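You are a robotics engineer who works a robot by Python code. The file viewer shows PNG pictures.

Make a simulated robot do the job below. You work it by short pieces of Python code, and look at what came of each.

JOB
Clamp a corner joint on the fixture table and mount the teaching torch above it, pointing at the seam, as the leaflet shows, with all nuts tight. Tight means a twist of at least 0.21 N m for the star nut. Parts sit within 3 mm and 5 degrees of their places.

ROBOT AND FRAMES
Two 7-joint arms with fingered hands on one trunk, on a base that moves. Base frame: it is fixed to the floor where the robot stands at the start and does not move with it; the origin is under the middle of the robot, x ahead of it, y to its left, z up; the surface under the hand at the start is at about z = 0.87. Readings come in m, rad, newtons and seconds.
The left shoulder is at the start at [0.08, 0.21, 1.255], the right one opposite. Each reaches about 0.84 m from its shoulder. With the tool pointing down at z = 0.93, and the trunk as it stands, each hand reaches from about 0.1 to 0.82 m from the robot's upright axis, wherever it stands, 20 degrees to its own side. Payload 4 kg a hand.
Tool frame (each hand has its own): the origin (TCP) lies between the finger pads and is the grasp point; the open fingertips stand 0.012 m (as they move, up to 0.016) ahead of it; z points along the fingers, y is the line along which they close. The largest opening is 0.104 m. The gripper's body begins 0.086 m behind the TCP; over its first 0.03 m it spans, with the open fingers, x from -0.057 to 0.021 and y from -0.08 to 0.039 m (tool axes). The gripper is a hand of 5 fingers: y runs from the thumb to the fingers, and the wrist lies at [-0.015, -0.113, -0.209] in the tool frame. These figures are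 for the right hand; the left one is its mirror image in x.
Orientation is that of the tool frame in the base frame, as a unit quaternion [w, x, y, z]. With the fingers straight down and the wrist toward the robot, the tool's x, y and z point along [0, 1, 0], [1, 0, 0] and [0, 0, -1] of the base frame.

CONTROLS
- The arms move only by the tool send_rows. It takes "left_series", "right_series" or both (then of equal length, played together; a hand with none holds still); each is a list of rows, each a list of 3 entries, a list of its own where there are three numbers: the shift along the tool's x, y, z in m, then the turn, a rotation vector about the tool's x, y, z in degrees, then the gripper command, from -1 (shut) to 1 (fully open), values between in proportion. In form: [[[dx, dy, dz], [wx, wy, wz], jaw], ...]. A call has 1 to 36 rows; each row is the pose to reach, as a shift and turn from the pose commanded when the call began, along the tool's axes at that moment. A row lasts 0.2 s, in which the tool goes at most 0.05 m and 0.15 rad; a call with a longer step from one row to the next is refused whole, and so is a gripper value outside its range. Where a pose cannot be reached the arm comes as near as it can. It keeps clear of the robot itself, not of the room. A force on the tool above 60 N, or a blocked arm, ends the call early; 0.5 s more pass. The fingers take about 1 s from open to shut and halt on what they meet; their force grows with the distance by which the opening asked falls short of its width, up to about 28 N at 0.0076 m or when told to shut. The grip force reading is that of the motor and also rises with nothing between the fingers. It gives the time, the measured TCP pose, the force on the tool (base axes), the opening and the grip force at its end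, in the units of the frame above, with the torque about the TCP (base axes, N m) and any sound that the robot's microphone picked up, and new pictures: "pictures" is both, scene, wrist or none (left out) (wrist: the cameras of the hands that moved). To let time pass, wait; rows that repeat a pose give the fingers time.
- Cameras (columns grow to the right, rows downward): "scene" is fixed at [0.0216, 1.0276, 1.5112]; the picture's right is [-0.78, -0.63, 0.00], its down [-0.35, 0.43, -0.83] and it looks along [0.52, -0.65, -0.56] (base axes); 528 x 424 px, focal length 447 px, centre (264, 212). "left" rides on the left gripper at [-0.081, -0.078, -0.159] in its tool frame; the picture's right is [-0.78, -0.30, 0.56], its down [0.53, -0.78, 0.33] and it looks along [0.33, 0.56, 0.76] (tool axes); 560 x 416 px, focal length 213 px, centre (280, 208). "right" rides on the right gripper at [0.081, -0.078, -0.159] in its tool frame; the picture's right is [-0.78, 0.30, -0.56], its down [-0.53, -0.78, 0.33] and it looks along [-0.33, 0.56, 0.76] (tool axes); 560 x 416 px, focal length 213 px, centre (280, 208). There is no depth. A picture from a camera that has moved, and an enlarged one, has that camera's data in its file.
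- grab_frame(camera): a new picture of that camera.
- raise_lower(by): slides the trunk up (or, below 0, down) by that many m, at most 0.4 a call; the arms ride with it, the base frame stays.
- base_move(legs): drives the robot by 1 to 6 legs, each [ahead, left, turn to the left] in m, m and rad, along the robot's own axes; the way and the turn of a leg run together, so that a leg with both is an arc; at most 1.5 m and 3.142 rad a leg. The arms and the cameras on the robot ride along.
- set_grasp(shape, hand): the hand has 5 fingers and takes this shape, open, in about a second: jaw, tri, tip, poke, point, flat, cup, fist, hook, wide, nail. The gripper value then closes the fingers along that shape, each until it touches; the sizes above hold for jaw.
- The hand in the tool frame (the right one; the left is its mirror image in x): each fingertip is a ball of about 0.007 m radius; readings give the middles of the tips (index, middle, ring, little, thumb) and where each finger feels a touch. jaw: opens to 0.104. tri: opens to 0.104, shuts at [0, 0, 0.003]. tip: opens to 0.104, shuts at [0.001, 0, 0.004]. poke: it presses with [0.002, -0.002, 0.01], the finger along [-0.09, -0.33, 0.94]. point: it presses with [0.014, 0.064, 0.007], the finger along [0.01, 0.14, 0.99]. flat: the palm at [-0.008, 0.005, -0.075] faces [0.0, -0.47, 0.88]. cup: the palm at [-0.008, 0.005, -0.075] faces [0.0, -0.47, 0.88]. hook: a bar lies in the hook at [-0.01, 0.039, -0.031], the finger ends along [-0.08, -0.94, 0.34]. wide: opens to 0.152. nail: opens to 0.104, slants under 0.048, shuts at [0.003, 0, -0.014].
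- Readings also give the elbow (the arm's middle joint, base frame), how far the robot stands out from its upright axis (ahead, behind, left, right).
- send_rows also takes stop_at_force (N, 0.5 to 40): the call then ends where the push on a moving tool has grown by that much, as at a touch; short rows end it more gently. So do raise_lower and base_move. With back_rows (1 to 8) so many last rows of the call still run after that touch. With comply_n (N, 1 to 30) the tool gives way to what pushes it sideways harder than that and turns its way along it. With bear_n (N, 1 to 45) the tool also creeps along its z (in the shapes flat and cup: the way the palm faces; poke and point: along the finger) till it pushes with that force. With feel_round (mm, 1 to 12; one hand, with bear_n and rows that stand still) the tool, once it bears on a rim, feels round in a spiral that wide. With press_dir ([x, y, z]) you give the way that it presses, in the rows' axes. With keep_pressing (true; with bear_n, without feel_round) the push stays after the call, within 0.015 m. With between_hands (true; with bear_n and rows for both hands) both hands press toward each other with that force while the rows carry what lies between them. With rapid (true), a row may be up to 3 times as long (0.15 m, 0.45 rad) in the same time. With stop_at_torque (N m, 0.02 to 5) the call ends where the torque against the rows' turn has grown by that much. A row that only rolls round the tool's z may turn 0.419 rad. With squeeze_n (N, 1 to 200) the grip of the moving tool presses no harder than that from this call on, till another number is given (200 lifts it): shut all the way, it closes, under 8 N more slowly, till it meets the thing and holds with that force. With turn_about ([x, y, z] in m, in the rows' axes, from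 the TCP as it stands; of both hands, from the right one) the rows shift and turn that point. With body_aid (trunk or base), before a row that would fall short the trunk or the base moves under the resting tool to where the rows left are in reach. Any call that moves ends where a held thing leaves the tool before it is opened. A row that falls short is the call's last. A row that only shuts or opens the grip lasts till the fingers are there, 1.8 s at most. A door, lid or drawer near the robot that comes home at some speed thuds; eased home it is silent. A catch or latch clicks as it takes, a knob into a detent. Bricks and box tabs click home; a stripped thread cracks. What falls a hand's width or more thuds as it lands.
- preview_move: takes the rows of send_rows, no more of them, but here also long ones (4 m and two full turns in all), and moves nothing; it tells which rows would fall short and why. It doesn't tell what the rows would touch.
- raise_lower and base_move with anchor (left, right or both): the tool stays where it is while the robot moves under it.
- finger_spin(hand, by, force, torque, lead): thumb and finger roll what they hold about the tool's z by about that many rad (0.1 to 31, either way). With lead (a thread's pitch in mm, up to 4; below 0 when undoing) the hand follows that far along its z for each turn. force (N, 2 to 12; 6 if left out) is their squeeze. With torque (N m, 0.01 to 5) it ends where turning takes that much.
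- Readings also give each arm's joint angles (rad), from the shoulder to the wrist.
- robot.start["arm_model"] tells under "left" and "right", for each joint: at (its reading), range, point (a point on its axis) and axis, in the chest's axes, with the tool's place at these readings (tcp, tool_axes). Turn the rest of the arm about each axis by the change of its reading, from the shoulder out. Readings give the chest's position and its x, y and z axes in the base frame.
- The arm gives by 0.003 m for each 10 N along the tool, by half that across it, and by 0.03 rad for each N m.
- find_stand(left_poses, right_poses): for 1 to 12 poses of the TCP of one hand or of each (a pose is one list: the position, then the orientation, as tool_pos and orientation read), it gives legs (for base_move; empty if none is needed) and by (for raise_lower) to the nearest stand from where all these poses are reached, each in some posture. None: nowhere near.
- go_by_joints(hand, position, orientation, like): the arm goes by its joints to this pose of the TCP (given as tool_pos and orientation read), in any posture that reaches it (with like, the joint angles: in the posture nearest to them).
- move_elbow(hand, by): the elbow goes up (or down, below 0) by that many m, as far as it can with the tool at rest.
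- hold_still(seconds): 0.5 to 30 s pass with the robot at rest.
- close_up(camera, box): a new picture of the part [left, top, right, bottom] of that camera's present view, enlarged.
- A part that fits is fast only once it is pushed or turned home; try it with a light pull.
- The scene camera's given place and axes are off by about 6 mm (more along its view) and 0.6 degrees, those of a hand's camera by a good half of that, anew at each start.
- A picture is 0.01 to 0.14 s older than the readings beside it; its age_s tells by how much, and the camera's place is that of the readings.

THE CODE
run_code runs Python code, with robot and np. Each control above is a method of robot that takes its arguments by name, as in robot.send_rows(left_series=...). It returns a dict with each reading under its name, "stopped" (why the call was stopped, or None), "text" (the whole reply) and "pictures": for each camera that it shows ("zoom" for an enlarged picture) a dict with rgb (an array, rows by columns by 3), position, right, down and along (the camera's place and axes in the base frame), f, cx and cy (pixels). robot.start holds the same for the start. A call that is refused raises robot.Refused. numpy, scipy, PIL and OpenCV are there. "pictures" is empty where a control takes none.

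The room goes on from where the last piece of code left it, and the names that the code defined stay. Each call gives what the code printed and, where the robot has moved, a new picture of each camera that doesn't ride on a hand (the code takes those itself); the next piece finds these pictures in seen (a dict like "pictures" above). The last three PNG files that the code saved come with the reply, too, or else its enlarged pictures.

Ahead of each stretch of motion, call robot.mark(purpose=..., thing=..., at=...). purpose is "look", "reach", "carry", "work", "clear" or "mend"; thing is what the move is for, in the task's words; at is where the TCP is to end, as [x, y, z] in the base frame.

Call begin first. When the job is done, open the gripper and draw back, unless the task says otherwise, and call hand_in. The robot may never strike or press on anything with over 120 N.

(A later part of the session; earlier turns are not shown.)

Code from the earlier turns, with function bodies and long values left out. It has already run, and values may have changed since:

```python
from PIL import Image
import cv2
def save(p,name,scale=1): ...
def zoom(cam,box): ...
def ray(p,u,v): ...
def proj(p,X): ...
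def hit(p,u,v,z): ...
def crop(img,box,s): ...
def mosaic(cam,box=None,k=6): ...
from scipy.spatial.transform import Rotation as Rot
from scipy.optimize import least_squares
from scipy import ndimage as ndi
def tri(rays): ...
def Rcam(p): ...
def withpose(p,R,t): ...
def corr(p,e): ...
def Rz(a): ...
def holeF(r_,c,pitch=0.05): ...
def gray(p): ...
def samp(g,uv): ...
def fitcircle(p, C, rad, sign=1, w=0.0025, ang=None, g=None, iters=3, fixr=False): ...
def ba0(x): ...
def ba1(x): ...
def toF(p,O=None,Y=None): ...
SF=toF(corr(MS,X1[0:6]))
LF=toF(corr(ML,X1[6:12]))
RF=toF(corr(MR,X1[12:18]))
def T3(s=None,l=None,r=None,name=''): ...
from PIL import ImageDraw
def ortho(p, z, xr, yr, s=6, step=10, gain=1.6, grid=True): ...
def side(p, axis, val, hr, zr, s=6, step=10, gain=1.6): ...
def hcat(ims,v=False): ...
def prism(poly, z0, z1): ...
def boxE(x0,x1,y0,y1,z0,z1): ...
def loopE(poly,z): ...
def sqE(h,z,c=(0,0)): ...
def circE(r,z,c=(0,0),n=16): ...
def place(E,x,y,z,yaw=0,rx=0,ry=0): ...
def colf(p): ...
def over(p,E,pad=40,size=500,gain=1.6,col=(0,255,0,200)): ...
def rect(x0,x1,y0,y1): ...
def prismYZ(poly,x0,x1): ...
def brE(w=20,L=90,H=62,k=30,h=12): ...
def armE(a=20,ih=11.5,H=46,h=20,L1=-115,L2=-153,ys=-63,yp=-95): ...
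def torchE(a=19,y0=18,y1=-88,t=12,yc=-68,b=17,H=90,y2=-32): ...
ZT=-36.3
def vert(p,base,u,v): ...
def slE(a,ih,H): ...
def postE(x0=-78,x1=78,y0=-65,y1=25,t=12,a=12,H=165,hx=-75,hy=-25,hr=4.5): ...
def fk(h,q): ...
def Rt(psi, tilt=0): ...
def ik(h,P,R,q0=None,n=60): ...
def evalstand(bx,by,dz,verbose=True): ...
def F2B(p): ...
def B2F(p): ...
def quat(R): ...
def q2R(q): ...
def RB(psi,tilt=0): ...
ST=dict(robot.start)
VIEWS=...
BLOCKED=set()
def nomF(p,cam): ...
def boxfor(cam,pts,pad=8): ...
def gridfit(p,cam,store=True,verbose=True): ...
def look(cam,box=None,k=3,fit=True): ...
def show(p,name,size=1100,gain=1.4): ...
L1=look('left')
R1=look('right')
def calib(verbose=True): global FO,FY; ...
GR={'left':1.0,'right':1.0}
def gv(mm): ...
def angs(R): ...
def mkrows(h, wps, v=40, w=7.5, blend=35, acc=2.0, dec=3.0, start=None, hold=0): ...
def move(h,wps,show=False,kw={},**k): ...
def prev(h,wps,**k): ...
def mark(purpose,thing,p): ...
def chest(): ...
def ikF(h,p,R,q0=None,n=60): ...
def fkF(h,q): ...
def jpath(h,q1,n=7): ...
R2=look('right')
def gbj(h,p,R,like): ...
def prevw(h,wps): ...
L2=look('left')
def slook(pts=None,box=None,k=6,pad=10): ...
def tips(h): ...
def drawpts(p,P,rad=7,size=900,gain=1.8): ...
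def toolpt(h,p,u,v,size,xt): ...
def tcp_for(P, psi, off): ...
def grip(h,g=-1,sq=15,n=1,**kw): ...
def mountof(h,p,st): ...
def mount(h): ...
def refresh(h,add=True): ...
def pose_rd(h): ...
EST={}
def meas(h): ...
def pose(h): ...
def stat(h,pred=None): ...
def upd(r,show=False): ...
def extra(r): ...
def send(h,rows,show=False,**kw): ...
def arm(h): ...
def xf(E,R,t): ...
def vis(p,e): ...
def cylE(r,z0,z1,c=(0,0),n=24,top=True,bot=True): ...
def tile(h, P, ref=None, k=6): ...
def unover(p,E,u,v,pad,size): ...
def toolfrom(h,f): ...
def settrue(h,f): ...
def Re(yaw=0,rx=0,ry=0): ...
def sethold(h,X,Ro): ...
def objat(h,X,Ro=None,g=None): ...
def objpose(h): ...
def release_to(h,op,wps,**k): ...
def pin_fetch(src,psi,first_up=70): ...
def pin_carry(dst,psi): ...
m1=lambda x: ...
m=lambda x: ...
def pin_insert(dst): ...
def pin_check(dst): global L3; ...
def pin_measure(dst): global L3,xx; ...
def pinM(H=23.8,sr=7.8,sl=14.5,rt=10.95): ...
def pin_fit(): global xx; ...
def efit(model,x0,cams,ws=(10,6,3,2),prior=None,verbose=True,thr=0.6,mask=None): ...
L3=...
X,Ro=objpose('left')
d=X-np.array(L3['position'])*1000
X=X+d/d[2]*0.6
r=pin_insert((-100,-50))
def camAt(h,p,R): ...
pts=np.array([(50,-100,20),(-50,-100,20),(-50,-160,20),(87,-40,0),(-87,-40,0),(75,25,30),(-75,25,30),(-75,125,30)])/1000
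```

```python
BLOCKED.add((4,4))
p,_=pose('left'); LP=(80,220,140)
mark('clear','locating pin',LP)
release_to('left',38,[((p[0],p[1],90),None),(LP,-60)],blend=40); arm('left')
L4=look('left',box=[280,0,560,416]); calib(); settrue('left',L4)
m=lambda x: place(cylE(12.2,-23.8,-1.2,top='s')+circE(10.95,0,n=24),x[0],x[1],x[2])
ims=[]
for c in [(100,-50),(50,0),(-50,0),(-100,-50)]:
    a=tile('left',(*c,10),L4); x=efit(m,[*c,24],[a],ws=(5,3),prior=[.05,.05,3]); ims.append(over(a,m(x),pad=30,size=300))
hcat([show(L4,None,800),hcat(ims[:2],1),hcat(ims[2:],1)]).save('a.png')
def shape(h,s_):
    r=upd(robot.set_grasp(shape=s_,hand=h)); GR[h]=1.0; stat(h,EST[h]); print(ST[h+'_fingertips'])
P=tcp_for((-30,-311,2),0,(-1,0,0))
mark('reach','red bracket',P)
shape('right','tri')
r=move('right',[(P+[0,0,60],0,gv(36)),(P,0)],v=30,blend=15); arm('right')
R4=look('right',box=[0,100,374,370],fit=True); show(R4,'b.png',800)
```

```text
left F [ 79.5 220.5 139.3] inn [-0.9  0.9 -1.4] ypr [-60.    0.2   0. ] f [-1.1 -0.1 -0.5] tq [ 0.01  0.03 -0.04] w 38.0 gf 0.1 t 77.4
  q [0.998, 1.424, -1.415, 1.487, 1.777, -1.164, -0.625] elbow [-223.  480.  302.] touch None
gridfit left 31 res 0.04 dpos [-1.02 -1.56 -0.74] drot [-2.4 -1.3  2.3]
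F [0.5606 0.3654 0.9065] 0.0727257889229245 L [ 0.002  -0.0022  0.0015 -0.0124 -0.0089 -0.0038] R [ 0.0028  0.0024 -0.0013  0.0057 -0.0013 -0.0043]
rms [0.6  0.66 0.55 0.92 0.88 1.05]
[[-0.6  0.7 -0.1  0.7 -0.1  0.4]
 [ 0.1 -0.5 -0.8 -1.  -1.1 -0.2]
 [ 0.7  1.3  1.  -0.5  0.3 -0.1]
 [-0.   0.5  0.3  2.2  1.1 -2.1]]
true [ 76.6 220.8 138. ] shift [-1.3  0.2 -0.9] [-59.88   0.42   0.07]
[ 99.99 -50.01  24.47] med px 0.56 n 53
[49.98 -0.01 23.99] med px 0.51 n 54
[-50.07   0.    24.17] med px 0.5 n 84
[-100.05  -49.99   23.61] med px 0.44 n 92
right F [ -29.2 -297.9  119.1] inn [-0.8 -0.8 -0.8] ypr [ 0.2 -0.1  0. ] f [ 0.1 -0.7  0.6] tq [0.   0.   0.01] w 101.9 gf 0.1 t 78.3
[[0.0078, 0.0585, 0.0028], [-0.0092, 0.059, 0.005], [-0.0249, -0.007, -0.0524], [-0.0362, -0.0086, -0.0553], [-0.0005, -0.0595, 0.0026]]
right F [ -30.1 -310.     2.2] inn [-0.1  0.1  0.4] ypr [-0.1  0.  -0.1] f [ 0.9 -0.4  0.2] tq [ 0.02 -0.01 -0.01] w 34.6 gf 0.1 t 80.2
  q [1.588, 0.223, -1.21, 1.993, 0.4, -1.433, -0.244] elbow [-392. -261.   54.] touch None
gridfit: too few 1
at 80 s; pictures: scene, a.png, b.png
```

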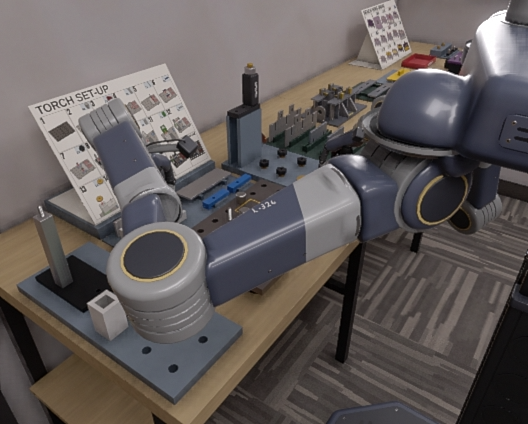

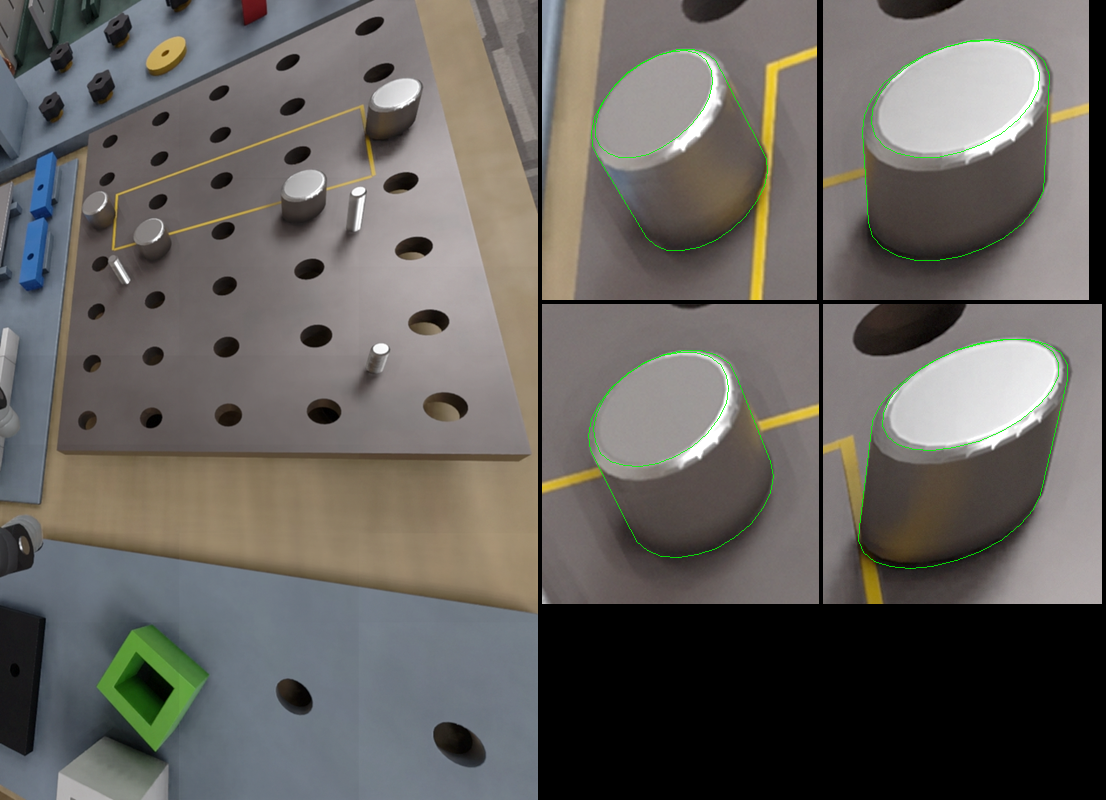

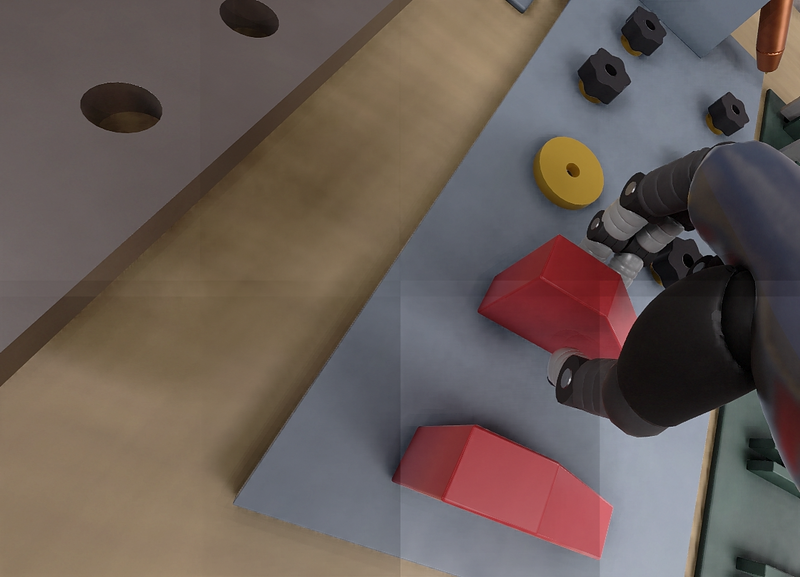

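```python
grip('right',-1,25); arm('right')
p,R=pose('right'); sethold('right',(-30.1,-276,-36.3),np.eye(3))
T=objat('right',(50,-75,27))
mark('carry','red bracket',objat('right',(50,-75,0))[0])
if 14<ST['right_grip_width']*1000<24:
    r=move('right',[((p[0],p[1],100),None),((T[0][0],T[0][1],100),T[1]),T],blend=[40,25],v=35); arm('right')
    R4=look('right',box=[0,0,374,400]); settrue('right',R4)
    X,Ro=objpose('right'); print(X)
    a=tile('left',X+[0,-30,10],L4,k=3)
    E=place(brE(20,87,61.5,30,15)+cylE(7.8,-14,0,(0,-25))+cylE(7.8,-14,0,(0,-75)),*X)
    hcat([over(R4,E,size=700),over(a,E,size=700)]).save('a.png')
```

```text
right F [ -30.3 -310.3    1.9] inn [-0.6 -0.7 -0.7] ypr [-0.2  0.  -0.2] f [ 0.2 -0.1  0.4] tq [ 0.04 -0.03 -0.01] w 12.5 gf 25.0 t 82.3
  q [1.593, 0.216, -1.211, 1.995, 0.396, -1.431, -0.25] elbow [-393. -257.   54.] touch [[0.0109, 0.0107, 0.0043], [-0.0079, 0.0099, 0.0039], None, None, [-0.0008, -0.0101, 0.0035]]
in hand [34.46  0.07 38.02] axis [-0.004  0.001 -1.   ]
at 82 s; pictures: scene
```

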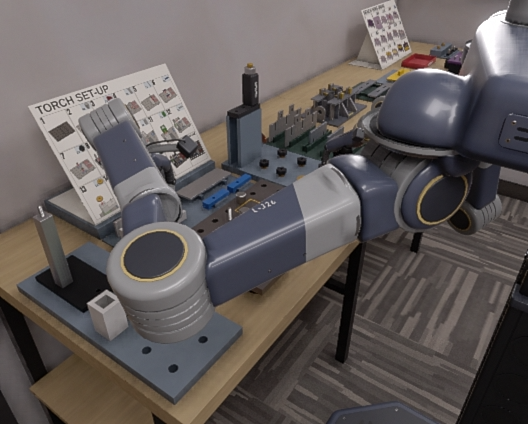

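```python
r=move('right',[((p[0],p[1],105),None),((T[0][0],T[0][1],105),T[1]),T],blend=[40,25],v=35); arm('right')
R4=look('right',box=[0,0,374,400]); settrue('right',R4)
X,Ro=objpose('right'); print(X)
a=tile('left',X+[0,-30,10],L4,k=3)
E=place(brE(20,87,61.5,30,15)+cylE(7.8,-14,0,(0,-25))+cylE(7.8,-14,0,(0,-75)),*X)
hcat([over(R4,E,size=700),over(a,E,size=700)]).save('a.png')
```

```text
right F [  50.  -108.7   65.5] inn [0.5 1.2 0.7] ypr [-0.2  0.  -0.3] f [-1.1 -0.5 -2.5] tq [0.   0.03 0.02] w 12.5 gf 25.0 t 85.4
  q [0.586, 0.71, -1.121, 1.871, 0.271, -1.62, 0.707] elbow [-226. -320.  115.] touch [[0.009, 0.01, 0.004], [-0.0074, 0.0101, 0.004], None, None, [0.0011, -0.0102, 0.0028]]
gridfit right 15 res 0.02 dpos [-0.44  1.04  0.05] drot [ 0.6 -0.9 -2.5]
true [  50.  -107.6   65.5] shift [-0.1  1.1 -0. ] [-0.33  0.01 -0.33]
[ 50.2347 -73.3746  27.3114]
at 85 s; pictures: scene, a.png
```

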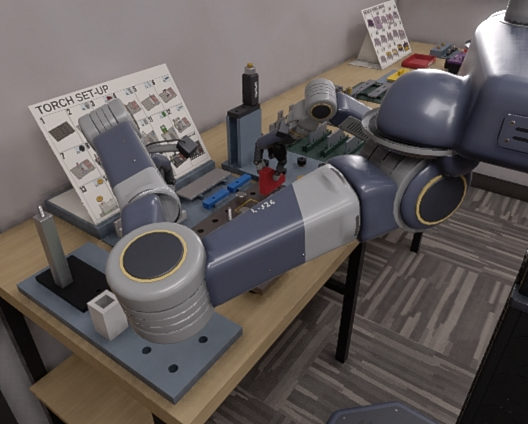

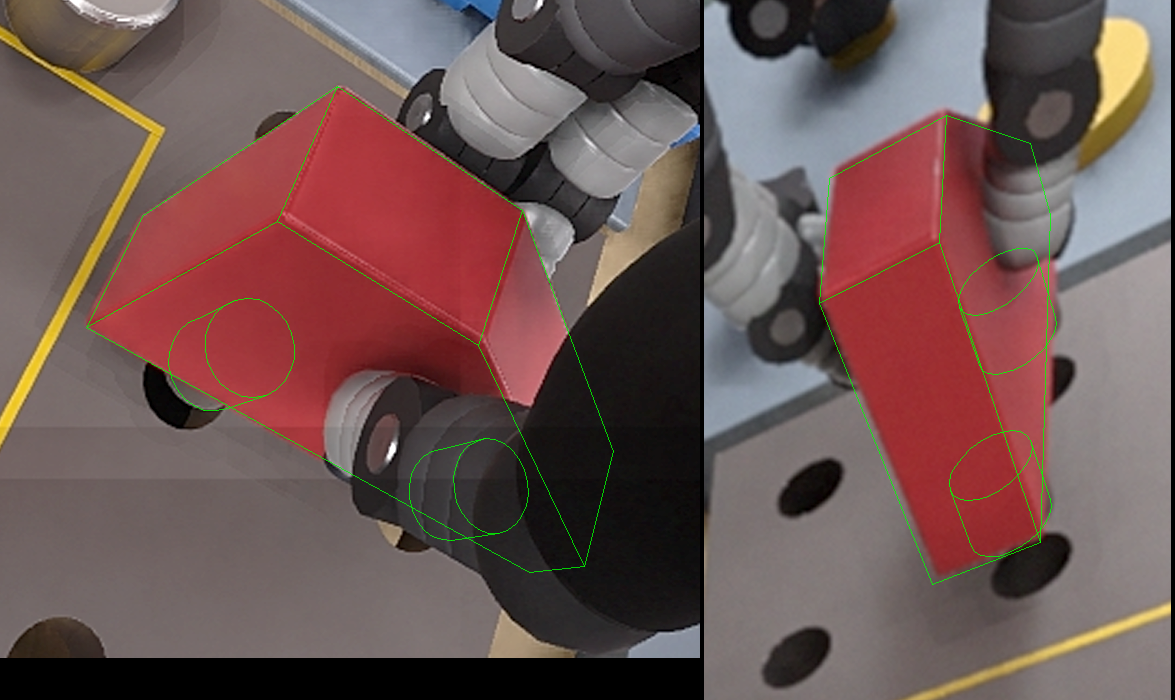

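```python
s1=slook([[-30,-300,-36],[-30,-350,-36],[50,-120,40]])
for c in [(-30,-301),(-30,-351)]:
    C,rad,e=fitcircle(s1,np.r_[c,ZT]/1000,0.008); print(C*1000,rad,e)
m=lambda x: place(brE(20,87,x[6],30,15),*x[:6])
xx=efit(m,[*X,0,0,0,61],[R4,a,s1],ws=(6,4,2),prior=[3,3,3,3,3,3,1])
E=m(xx); hcat([over(R4,E,size=500),over(a,E,size=500),over(s1,E,size=500),ortho(s1,ZT,(-60,0),(-375,-270),s=4)]).save('a.png')
```

```text
[ -28.2711 -298.5293  -36.3   ] 0.009674151459406989 0.41062196516500077
[ -30.4929 -351.7474  -36.3   ] 0.009130740468934959 0.521407060259613
[ 49.5  -72.53  29.11  -0.63   0.24   0.36  61.19] med px 0.4 n 240
at 85 s; pictures: a.png
```

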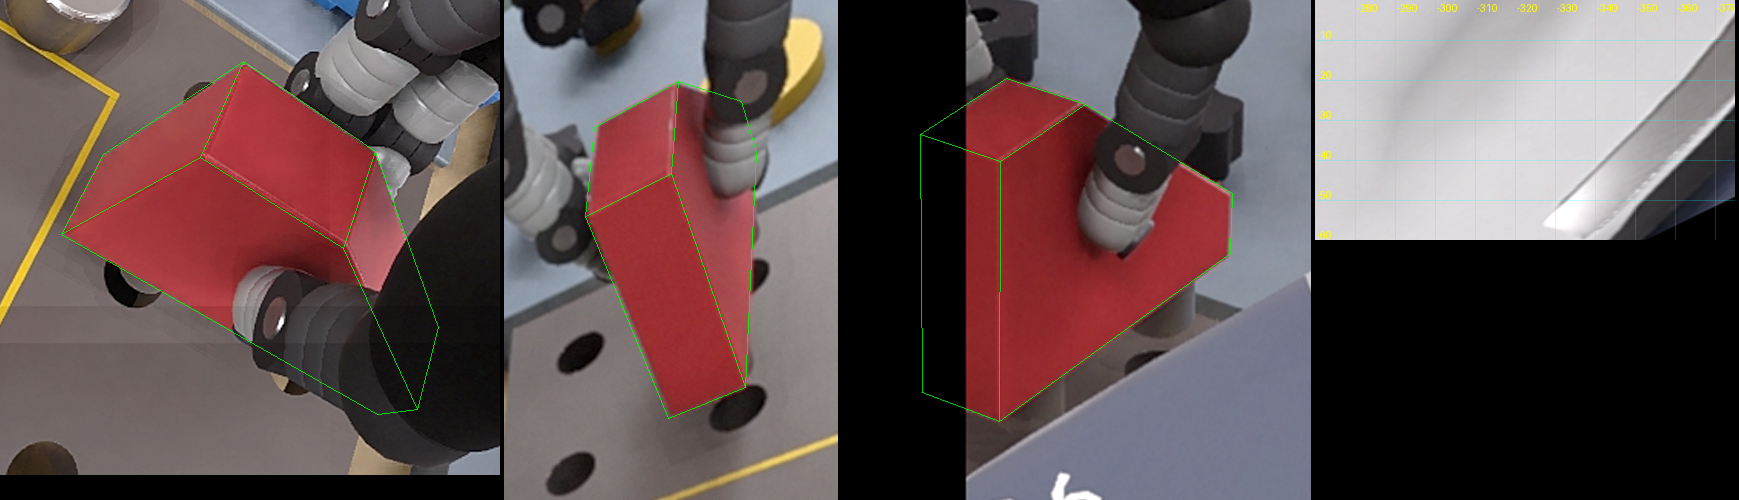

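```python
s1=slook([[50,-120,40]]); b=tile('right',(50,-100,15),R4)
X6=xx[:6].copy()
m=lambda x: place(cylE(7.8,-x[1],-4,(0,-x[0]),top=False)+cylE(7.8,-x[1],-4,(0,-x[0]-50),top=False),*X6)
xq=efit(m,[25,14],[s1,b],ws=(6,4,2),prior=[3,3],thr=0.3)
E=m(xq); hcat([over(s1,E,size=800,gain=2.5,col=(0,255,0,90)),over(b,E[:len(E)//2],size=600,gain=2,col=(0,255,0,120))]).save('a.png')
print(proj(L4,np.array([-30,-301,ZT])/1000),L4['rgb'].shape)
```

```text
[24.13 13.29] med px 0.54 n 42
[397.6204   7.9101] (1248, 840, 3)
at 85 s; pictures: a.png
```

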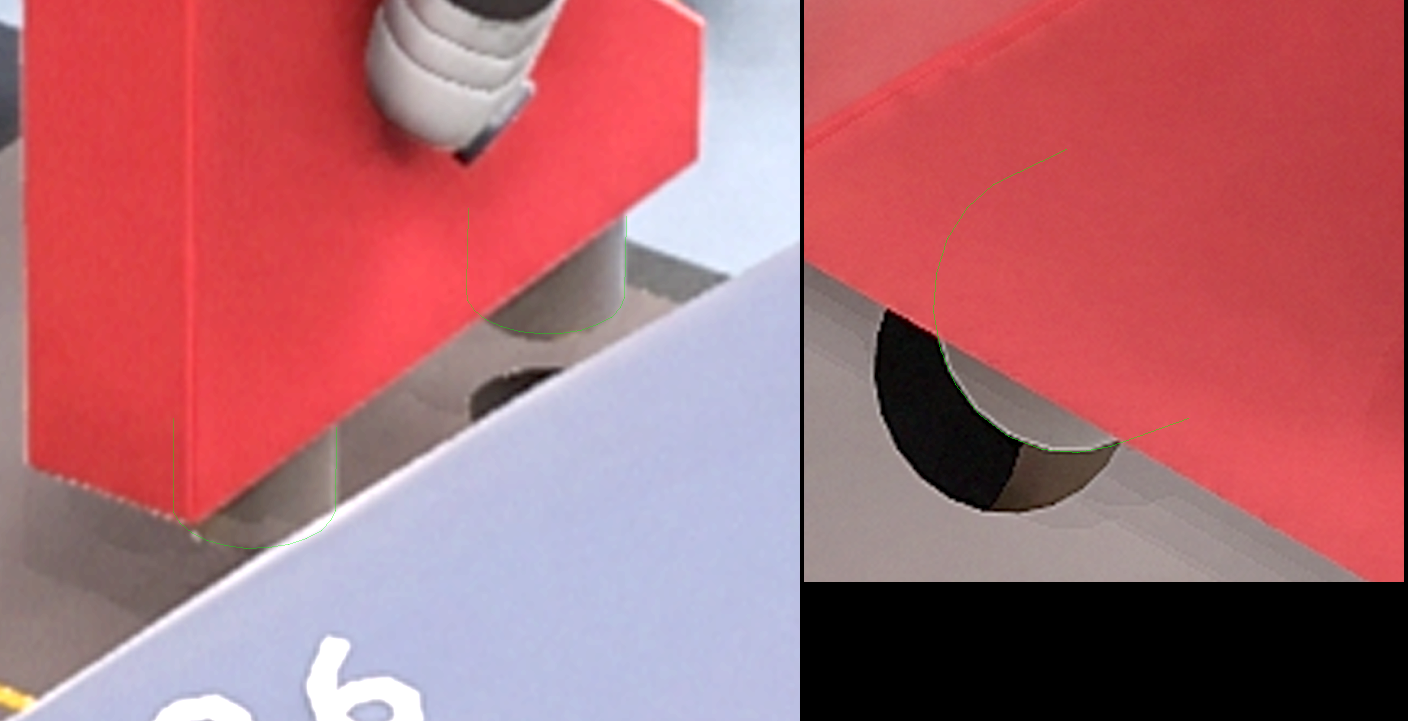

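```python
sethold('right',X6[:3],Re(*X6[3:6]))
def br_insert(x):
    wp=[objat('right',(x,-76.05,18)),objat('right',(x,-76.05,-0.7))]
    mark('work','red bracket into its holes',wp[-1][0])
    r=move('right',wp,v=4,blend=2,acc=1,dec=3,hold=2,kw=dict(stop_at_force=7)); print('base',objpose('right')[0].round(1)); return r
r=br_insert(50)
def br_check(x):
    global R4
    R4=look('right',box=[0,0,374,400]); settrue('right',R4)
    a=tile('left',(x,-100,20),L4,k=4); m=lambda x: place(brE(20,87,61.2,30,15),*x[:6])
    xx=efit(m,[x,-76,0,0,0,0],[R4,a],ws=(6,4,2),prior=[3,3,3,3,3,3]); E=m(xx); hcat([over(R4,E,size=500),over(a,E,size=500)]).save('a.png')
br_check(50)
```

```text
in hand [35.29 -0.67 36.21] axis [-0.01   0.006 -1.   ]
right F [  50.5 -110.6   36.7] inn [-0.3  0.6  1.6] ypr [ 0.4  0.4 -0.4] f [-0.9 -0.3  0.7] tq [0. 0. 0.] w 12.6 gf 25.5 t 87.9
base [ 49.8 -75.6   0.2]
gridfit right 13 res 0.05 dpos [0.87 0.46 0.15] drot [-3.1 -0.6 -0.8]
true [  50.6 -110.8   37.5] shift [ 0.2 -0.1  0.8] [ 0.49  0.44 -0.43]
[ 50.02 -75.9    0.75   0.16  -0.17  -0.  ] med px 0.3 n 196
at 88 s; pictures: scene, a.png
```

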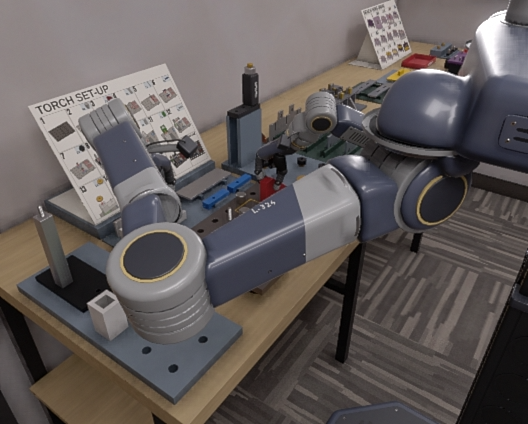

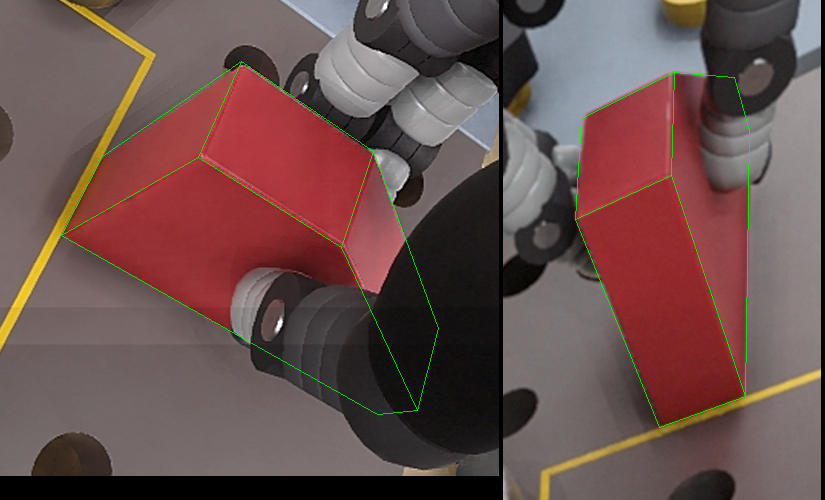

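```python
BLOCKED|={(1,5),(1,6)}
p,_=pose('right'); P=tcp_for((-100,-311,2),0,(-1,0,0))
r=prevw('right',[((p[0],p[1],95),0),((P[0],P[1],95),0),(P,0),((P[0],P[1],105),0),((-50,-110,105),0),((-50,-110,37),0)])
if 'every row' in r['text']:
    mark('reach','second red bracket',P)
    release_to('right',36,[((p[0],p[1],100),0),((P[0],P[1],100),0),(P,0)],blend=[25,40],dec=4)
    grip('right',-1,25); arm('right')
    p,R=pose('right'); sethold('right',(-100.1,-276,-36.3),np.eye(3)); T=objat('right',(-50,-76,26))
    if 10<ST['right_grip_width']*1000<24:
        mark('carry','second red bracket',objat('right',(-50,-76,0))[0])
        r=move('right',[((p[0],p[1],105),None),((T[0][0],T[0][1],105),T[1]),T],blend=[40,25],v=35); arm('right')
        R4=look('right',box=[0,0,374,400]); settrue('right',R4); X,Ro=objpose('right')
        a=tile('left',X+[0,-30,20],L4,k=3); m=lambda x: place(brE(20,87,61.2,30,15),*x[:6])
        xx=efit(m,[*X,0,0,0],[R4,a],ws=(10,6,4,2),prior=[3,3,3,3,3,3]); E=m(xx); hcat([over(R4,E,size=500),over(a,E,size=500)]).save('a.png')
```

```text
every row is in reach
right fingertips at the last pose, as now bent (base frame): [[0.532, 0.261, 0.939], [0.534, 0.244, 0.939], [0.517, 0.226, 1.009], [0.516, 0.214, 1.013], [0.504, 0.251, 0.94]]
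right F [-100.4 -310.5    1.5] inn [-0.7 -0.9 -1. ] ypr [-0.   0.1 -0. ] f [ 0.2 -0.7  0.6] tq [ 0.    0.03 -0.02] w 35.5 gf 0.0 t 91.9
right F [-100.7 -310.7    0.7] inn [-0.6 -0.5 -1.6] ypr [-0.   0.1  0. ] f [ 0.5 -0.2  0.3] tq [ 0.01 -0.04 -0.03] w 14.4 gf 24.7 t 93.4
  q [1.63, -0.188, -0.862, 2.171, 0.312, -1.58, -0.735] elbow [-384. -129.   55.] touch [[0.0092, 0.0097, 0.004], [-0.0079, 0.0098, 0.0028], None, None, [-0.0002, -0.0101, 0.0028]]
in hand [34.7   0.51 37.02] axis [ 0.001  0.001 -1.   ]
right F [ -50.2 -110.2   63.5] inn [0.7 0.9 1. ] ypr [-0.1  0.   0. ] f [ 0.   0.2 -2.2] tq [ 0.05 -0.    0.02] w 14.4 gf 25.0 t 96.3
  q [0.745, 0.333, -1.22, 2.217, -0.005, -1.759, 0.543] elbow [-319. -278.   63.] touch [[0.0088, 0.0108, 0.0039], [-0.0084, 0.0102, 0.0025], None, None, [-0.0001, -0.0102, 0.0023]]
gridfit right 21 res 0.03 dpos [ 0.31  0.67 -0.24] drot [-1.1  0.1  0.5]
true [ -49.1 -109.7   63.5] shift [1.1 0.6 0.1] [-0.07  0.03 -0.04]
[-49.45 -75.7   28.27  -0.45  -0.2    0.53] med px 0.33 n 183
at 96 s; pictures: scene, a.png
```

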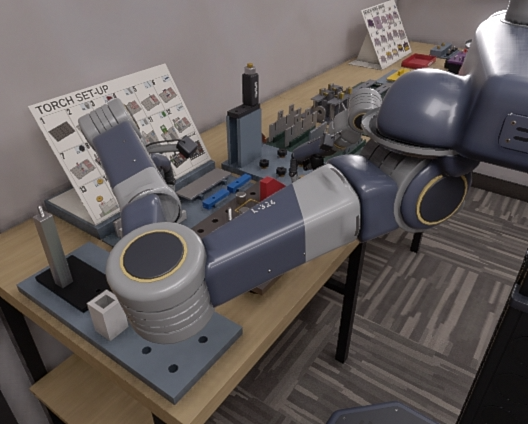

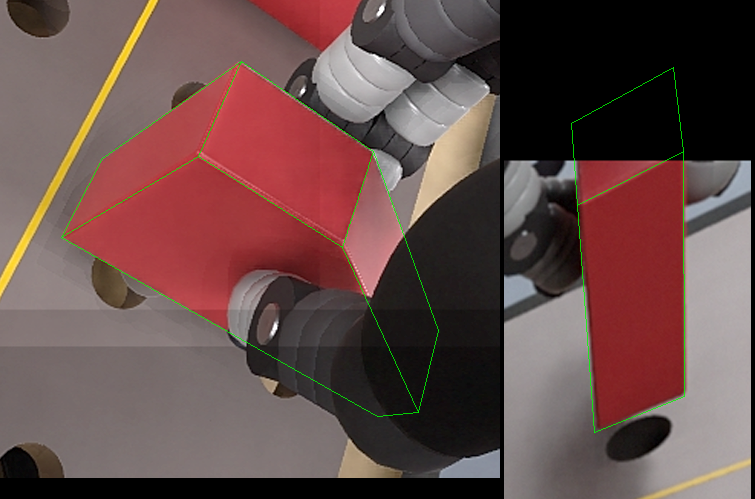

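```python
sethold('right',xx[:3],Re(*xx[3:6])); r=br_insert(-50); br_check(-50); calib()
```

```text
in hand [34.01 -0.4  35.25] axis [ 0.003  0.01  -1.   ]
right F [ -50.2 -110.3   34.6] inn [-0.9 -0.2  0.3] ypr [0.4 0.5 0.2] f [0.5 0.8 2.4] tq [ 0.05 -0.02  0.03] w 14.4 gf 24.8 t 99.1
base [-50.5 -76.1  -0.5]
gridfit right 19 res 0.04 dpos [ 0.35 -0.48  0.4 ] drot [-0.9 -1.1 -0.3]
true [ -50.  -110.6   35.2] shift [ 0.1 -0.3  0.7] [0.44 0.59 0.25]
[-50.17 -76.51   0.36  -0.59  -0.03   0.11] med px 0.39 n 204
F [0.5606 0.3654 0.9065] 0.07282751049403376 L [ 0.0021 -0.0022  0.0015 -0.0125 -0.009  -0.0039] R [ 0.0027  0.0022 -0.0012  0.0056 -0.0006 -0.0042]
rms [0.58 0.65 0.51 1.08 0.83 1.1 ]
[[ 0.7 -0.8  0.  -1.1  0.5  2.1]
 [-0.7  0.2 -0.3  2.5  0.2  0.5]
 [-0.1 -0.5  0.3  0.6 -0.5 -0.9]
 [-0.3  0.7 -0.5  0.4  0.8 -0. ]]
at 99 s; pictures: scene, a.png
```

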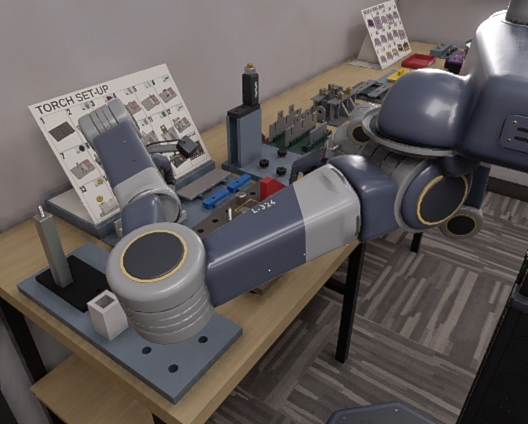

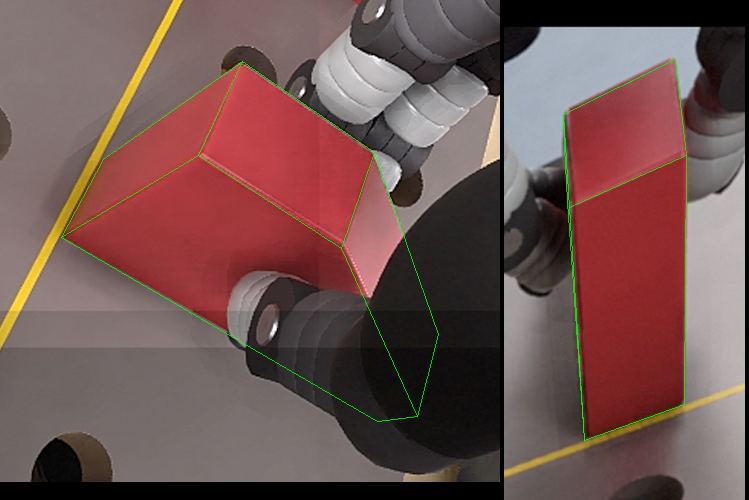

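```python
BLOCKED|={(3,5),(3,6)}
A=T3((760,393),(546,241),(887,503),'leaflet bottom right')
B=T3((343,629),(170,610),None,'leaflet bottom left')
T3((774,402),(566,256),(872,538),'holder top front right')
T3((775,422),(580,281),(866,556),'holder bottom front right')
T3((355,648),(172,627),None,'holder top front left')
C=tri([(SF['position'],ray(SF,596/.6,48/.6)),(R1['position'],ray(R1,(1383-804)*1680/800,224*1680/800))]);print(C)
side(SF,'y',-215,(420,280),(-60,60),s=6).save('a.png')
```

```text
leaflet bottom right [ 338.1 -209.8  -16.9] [0.89 1.38 1.32]
leaflet bottom left [339.8 208.9 -18. ] [0.16 0.16]
holder top front right [ 321.5 -212.8  -25.9] [4.54 1.93 2.71]
holder bottom front right [ 323.4 -214.4  -47.6] [5.65 5.   0.67]
holder top front left [321.8 214.6 -21.4] [0.87 0.87]
(array([ 0.4629, -0.1882,  0.2535]), [np.float64(0.00047584554373433525), np.float64(0.0004758455437343387)])
Traceback (most recent call last):
  File "code56", line 9, in <module>
    side(SF,'y',-215,(420,280),(-60,60),s=6).save('a.png')
    ~~~~^^^^^^^^^^^^^^^^^^^^^^^^^^^^^^^^^^^^
  File "code10", line 24, in side
    im=cv2.remap(p['rgb'],uv[...,0],uv[...,1],cv2.INTER_CUBIC)
cv2.error: OpenCV(4.12.0) /io/opencv/modules/imgproc/src/imgwarp.cpp:1703: error: (-215:Assertion failed) !_map1.empty() in function 'remap'
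at 99 s; pictures: none, as the robot has not moved
```

```python
m=lambda x: [e for e in boxE(x[0],x[0]+150,x[1],x[2],x[4],x[3]) if min(e[0][0],e[1][0])<x[0]+1]
xh=efit(m,[322,-214,214,-21.5,-47],[SF,LF,RF,R1,R2,L1,L2],ws=(6,4,2),thr=0.4)
E=m(xh)
def cropF(p,X,half=40,size=500,E=[],gain=2.2):
    u=proj(p,np.array(X,float)/1000); r_=half/1000*p['f']/((np.array(X)/1000-p['position'])@p['along']); lo=u-r_; sc=size/(2*r_)
    M=np.float32([[sc,0,(0.5-lo[0])*sc-0.5],[0,sc,(0.5-lo[1])*sc-0.5]])
    im=cv2.warpAffine(p['rgb'],M,(size,size),flags=cv2.INTER_CUBIC)
    im=Image.fromarray((255*np.clip(im/255*gain,0,1)**0.8).astype(np.uint8)); d=ImageDraw.Draw(im,'RGBA')
    for e in E:
        if vis(p,e):
            a,b=(proj(p,e[0]/1000)-lo)*sc,(proj(p,e[1]/1000)-lo)*sc; d.line([*a,*b],fill=(0,255,0,130))
    return im
E+=place(boxE(-28,28,-87,87,-6,0),277,-110,-30.3)+place(boxE(-3,3,-87,87,-40,0),295,100,-6.4)
hcat([hcat([cropF(c,(315,-205,-30),E=E) for c in (SF,LF,RF)]),hcat([cropF(c,(315,200,-30),E=E) for c in (SF,R1,L2)])],1).save('a.png')
```

```text
[ 325.34 -214.97  214.77  -22.64  -50.82] med px 0.3 n 492
at 99 s; pictures: a.png
```

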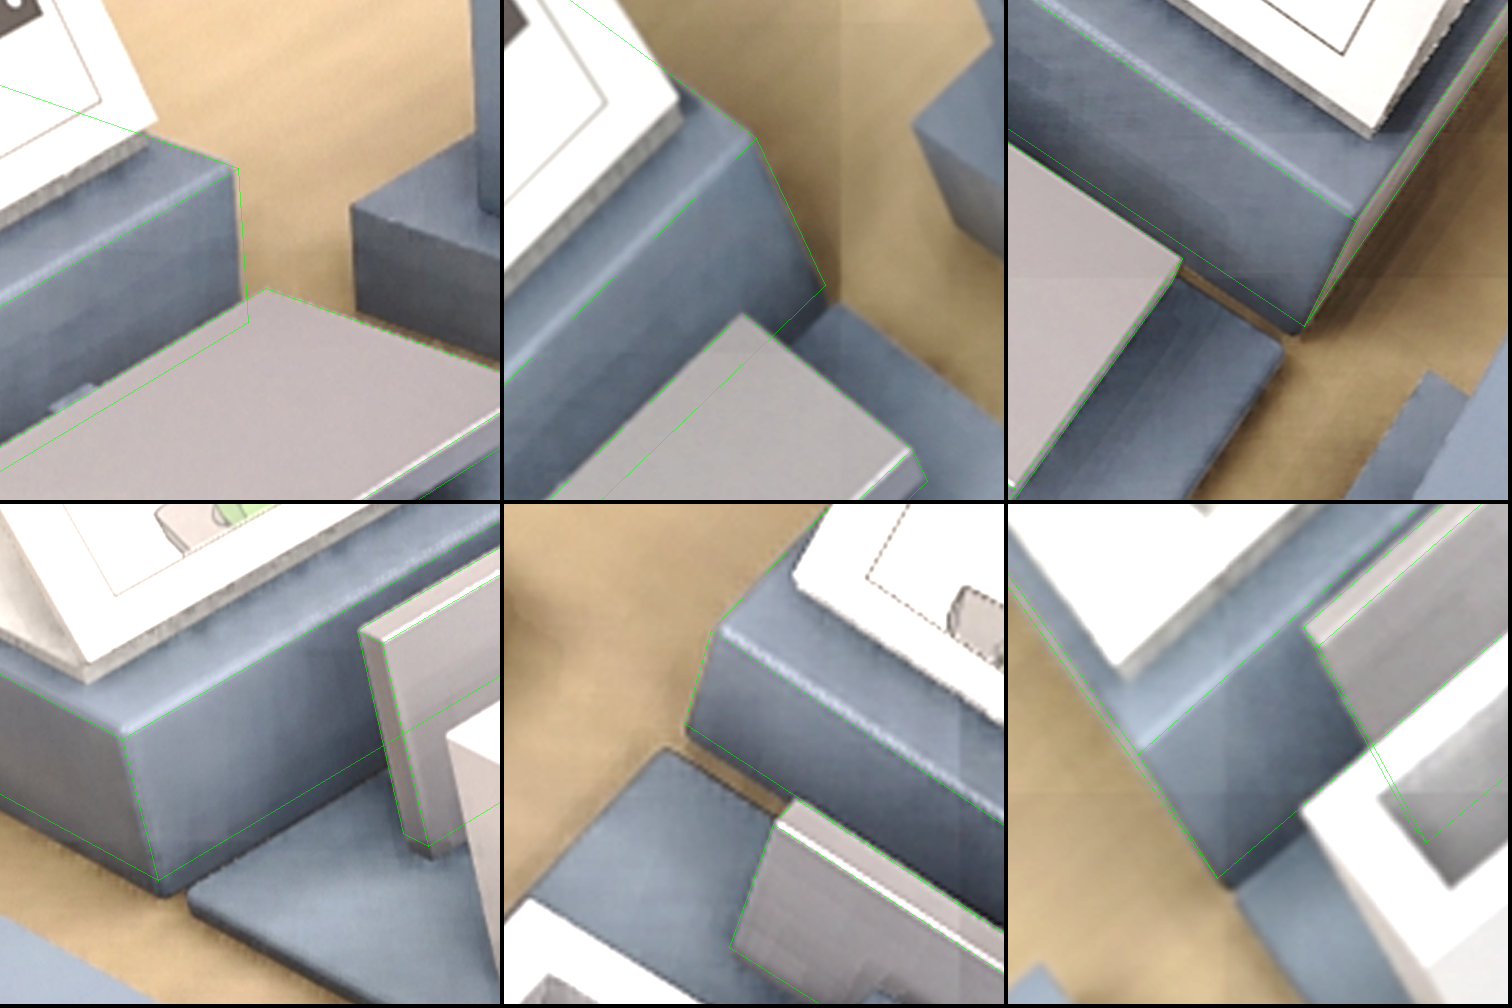

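```python
p,_=pose('right'); P=np.array([274,-109,0.])
r=prevw('right',[((p[0],p[1],105),0),((P[0],P[1],80),0),((269,-109,-29),0),((260,-109,90),0),((0,-41,110),90),((0,-41,8),90)])
mark('reach','flat plate',(270,-109,-28))
release_to('right',36,[((p[0],p[1],105),0),((P[0]-10,P[1],90),0,gv(63)),(P,0)],blend=[25,45],dec=4); arm('right'); print(ST['right_fingertips'])
R4=look('right'); show(R4,'a.png')
```

```text
every row is in reach
right fingertips at the last pose, as now bent (base frame): [[0.554, 0.338, 0.91], [0.57, 0.34, 0.911], [0.589, 0.322, 0.98], [0.601, 0.321, 0.984], [0.564, 0.31, 0.911]]
right F [ 273.9 -109.2   -1.4] inn [-0.3 -0.4 -2.7] ypr [-0.1  0.  -0. ] f [-0.2  0.1 -0.1] tq [-0.04 -0.02  0.01] w 62.0 gf 0.1 t 104.7
  q [0.105, 1.065, -0.796, 0.682, 0.414, -0.979, 0.44] elbow [-121. -240.  190.] touch None
[[0.0083, 0.0377, 0.0042], [-0.0085, 0.0393, 0.0045], [-0.0253, -0.0072, -0.057], [-0.0364, -0.008, -0.0611], [0.0001, -0.0386, 0.0033]]
gridfit: too few 0
at 105 s; pictures: scene, a.png
```

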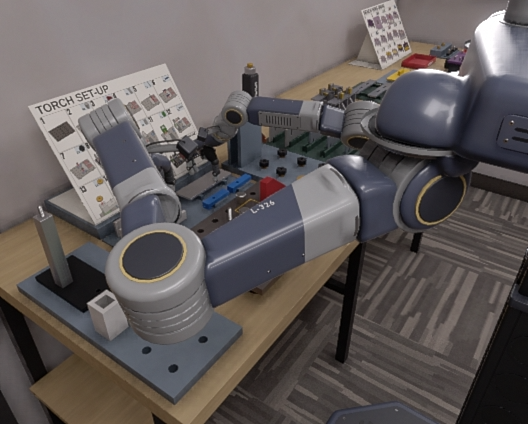

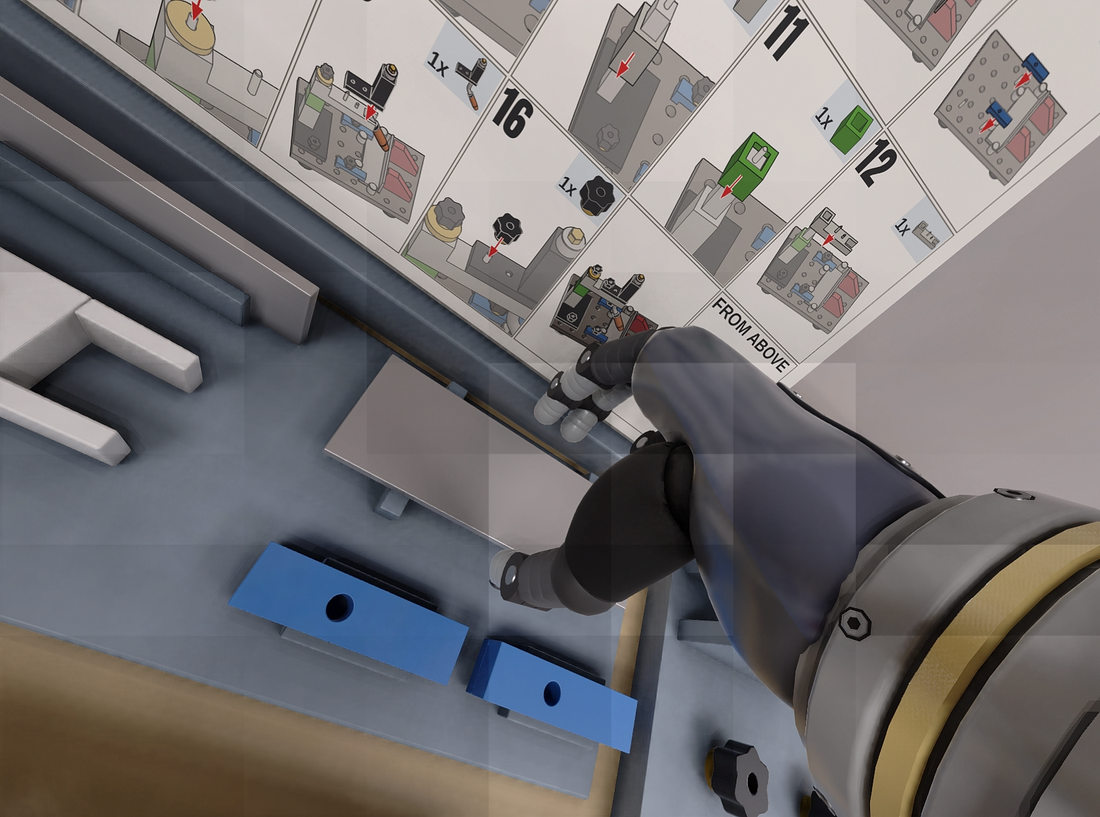

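```python
def camfit(h,f,E,ws=(12,6,3,2),store=True):
    R0,t0=Rcam(f),np.array(f['position'])*1000; C=t0+R0[:,2]*200
    def m(x):
        R=Rot.from_rotvec(x[3:],degrees=True).as_matrix(); return xf(E,R,C-R@C+x[:3])
    x=efit(m,np.zeros(6),[f],ws=ws,prior=[1.5,1.5,1.5,.15,.15,.15])
    R=Rot.from_rotvec(x[3:],degrees=True).as_matrix(); t=C-R@C+x[:3]
    g=withpose(f,R.T@R0,R.T@(t0-t)/1000)
    if store and 'nom' in f: VIEWS.append(dict(cam=h,nom=f['nom'],R=Rcam(g),t=np.array(g['position']),w=0.7))
    return g
strapE=boxE(-11,11,-52,33,-12,0)+circE(4.5,0)
strapT=loopE(rect(-11,11,-52,33),0)+circE(4.5,0)
plateE=boxE(-28,28,-87,87,-6,0); uprE=boxE(-3,3,-87,87,-42,0)
KN=place(strapT,200,-60,-28.2)+place(strapT,200,-162,-28.2)+place(plateE,277,-110,-30.3)+place(uprE,295,100,-6.4)
R4=camfit('right',R4,KN); settrue('right',R4)
s1=slook([[300,-110,0]]); a=tile('left',(310,-110,10),L4,k=5)
print('idx DIP',toolpt('right',R4,555,388,1100,15.5),'PIP',toolpt('right',R4,585,358,1100,16))
hcat([drawpts(s1,tips('right'),size=700),drawpts(a,tips('right'),size=700)]).save('a.png')
```

```text
[ 0.05 -0.54 -1.28  0.09  0.04  0.02] med px 0.15 n 408
true [ 273.4 -108.4   -2.5] shift [-0.5  0.8 -1.2] [-0.13  0.08 -0.18]
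idx DIP [ 15.5  42.3 -10.6] PIP [ 16.   49.8 -31.6]
at 105 s; pictures: a.png
```

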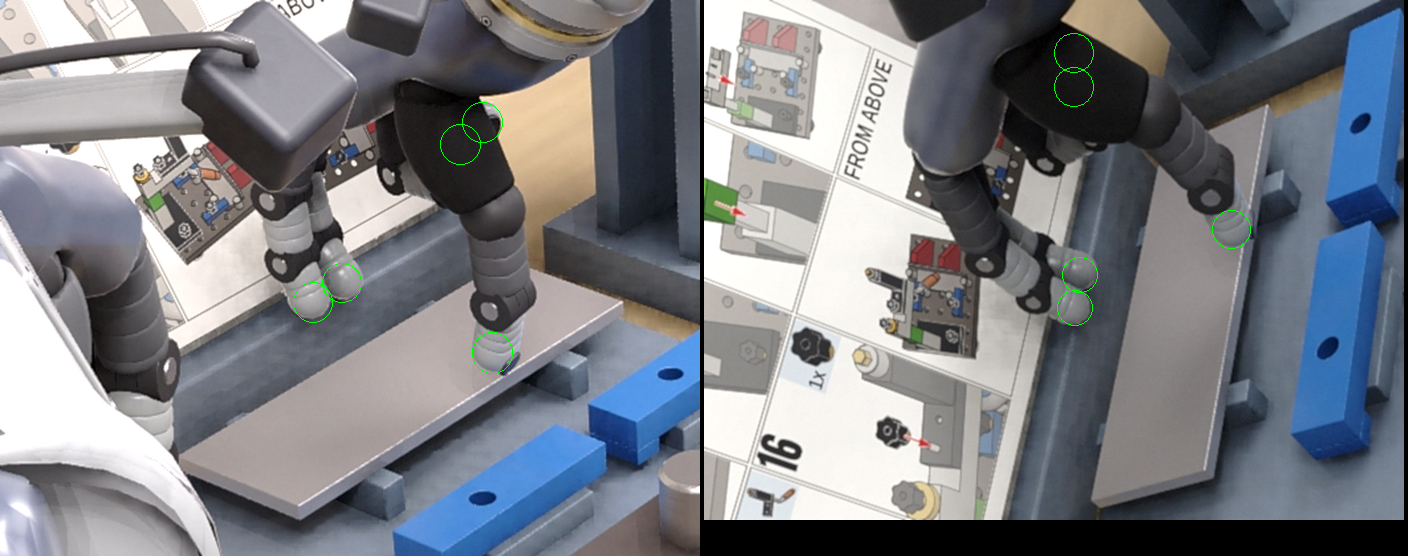

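```python
def tri2(p1,u1,sz1,p2,u2,sz2):
    k1=max(p1['rgb'].shape[:2])/sz1;k2=max(p2['rgb'].shape[:2])/sz2
    X,e=tri([(p1['position'],ray(p1,u1[0]*k1,u1[1]*k1)),(p2['position'],ray(p2,u2[0]*k2,u2[1]*k2))]); return X*1000,e[0]*1000
P_,R_=pose('right')
for nm,u1,u2 in [('idx tip',(309,302),(1076,307)),('DIP',(279,264),(1034,301)),('PIP',(265,200),(986,264)),('mid tip',(341,280),(1076,273)),('thumb',(496,352),(1231,230)),('thumb IP',(488,311),(1212,200))]:
    X,e=tri2(s1,u1,700,a,(u2[0]-704,u2[1]),700); print(nm,X.round(1),round(e,1),(R_.T@(X-P_)).round(1))
print('mid DIP',toolpt('right',a,1045-704,243,700,-1),toolpt('right',s1,318,243,700,-1))
```

```text
idx tip [306.5 -95.   -2.6] 0.9 [13.5 33.1  0.1]
DIP [313.9 -89.3  12.5] 0.7 [ 19.1  40.5 -15. ]
PIP [314.8 -87.1  37.9] 1.0 [ 21.3  41.4 -40.5]
mid tip [ 321.5 -125.4  -12.2] 0.1 [-16.9  48.1   9.8]
thumb [ 238.8 -113.6   -9.8] 0.6 [ -5.3 -34.6   7.2]
thumb IP [220.3 -91.4  22.8] 0.0 [ 16.8 -53.1 -25.5]
mid DIP [ -1.   33.  -21.7] [ -1.   41.7 -14.2]
at 105 s; pictures: none, as the robot has not moved
```

```python
for nm,u1,u2,xt in [('idx tip',(309,302),(1076,307),8.3),('DIP',(279,264),(1034,301),15),('PIP',(265,200),(986,264),15.5),('mid tip',(341,280),(1076,273),-8.5),('thumb',(496,352),(1231,230),0)]:
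    print(nm,toolpt('right',s1,*u1,700,xt),toolpt('right',a,u2[0]-704,u2[1],700,xt))
def sideT(h,p,xt,yr,zr,s=8):
    P,R=pose(h); H=int((zr[1]-zr[0])*s);W=int((yr[1]-yr[0])*s)
    Zz=zr[0]+(np.arange(H)+.5)/s; Y=yr[1]-(np.arange(W)+.5)/s
    X=np.stack(np.broadcast_arrays(xt,Y[None,:],Zz[:,None]),-1)@R.T+P
    uv=proj(p,X/1000).astype(np.float32)-0.5; im=cv2.remap(p['rgb'],uv[...,0],uv[...,1],cv2.INTER_CUBIC)
    im=Image.fromarray((255*np.clip(im/255*2,0,1)**0.8).astype(np.uint8)); d=ImageDraw.Draw(im,'RGBA')
    for z_ in range(int(np.ceil(zr[0]/10)*10),int(zr[1]),10): d.line([0,(z_-zr[0])*s,W,(z_-zr[0])*s],fill=(0,255,255,90)); d.text((2,(z_-zr[0])*s),str(z_),fill=(255,0,0))
    for y in range(int(np.ceil(yr[0]/10)*10),int(yr[1]),10): d.line([(yr[1]-y)*s,0,(yr[1]-y)*s,H],fill=(0,255,255,90)); d.text(((yr[1]-y)*s,2),str(y),fill=(255,0,0))
    return im
b=tile('right',tips('right')[0]+[5,-5,15],R4)
hcat([sideT('right',a,8.3,(15,75),(-60,20)),sideT('right',a,-8.5,(15,75),(-60,20)),sideT('right',b,8.3,(15,75),(-60,20))]).save('a.png')
```

```text
idx tip [ 8.3 39.6  4.7] [ 8.3 37.1  4. ]
DIP [ 15.   45.7 -11.6] [ 15.   43.8 -11.9]
PIP [ 15.5  48.8 -36. ] [ 15.5  46.1 -36.3]
mid tip [-8.5 39.6  3.3] [-8.5 40.1  2.8]
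thumb [  0.  -40.1   2.5] [  0.  -38.1   3.5]
at 105 s; pictures: a.png
```

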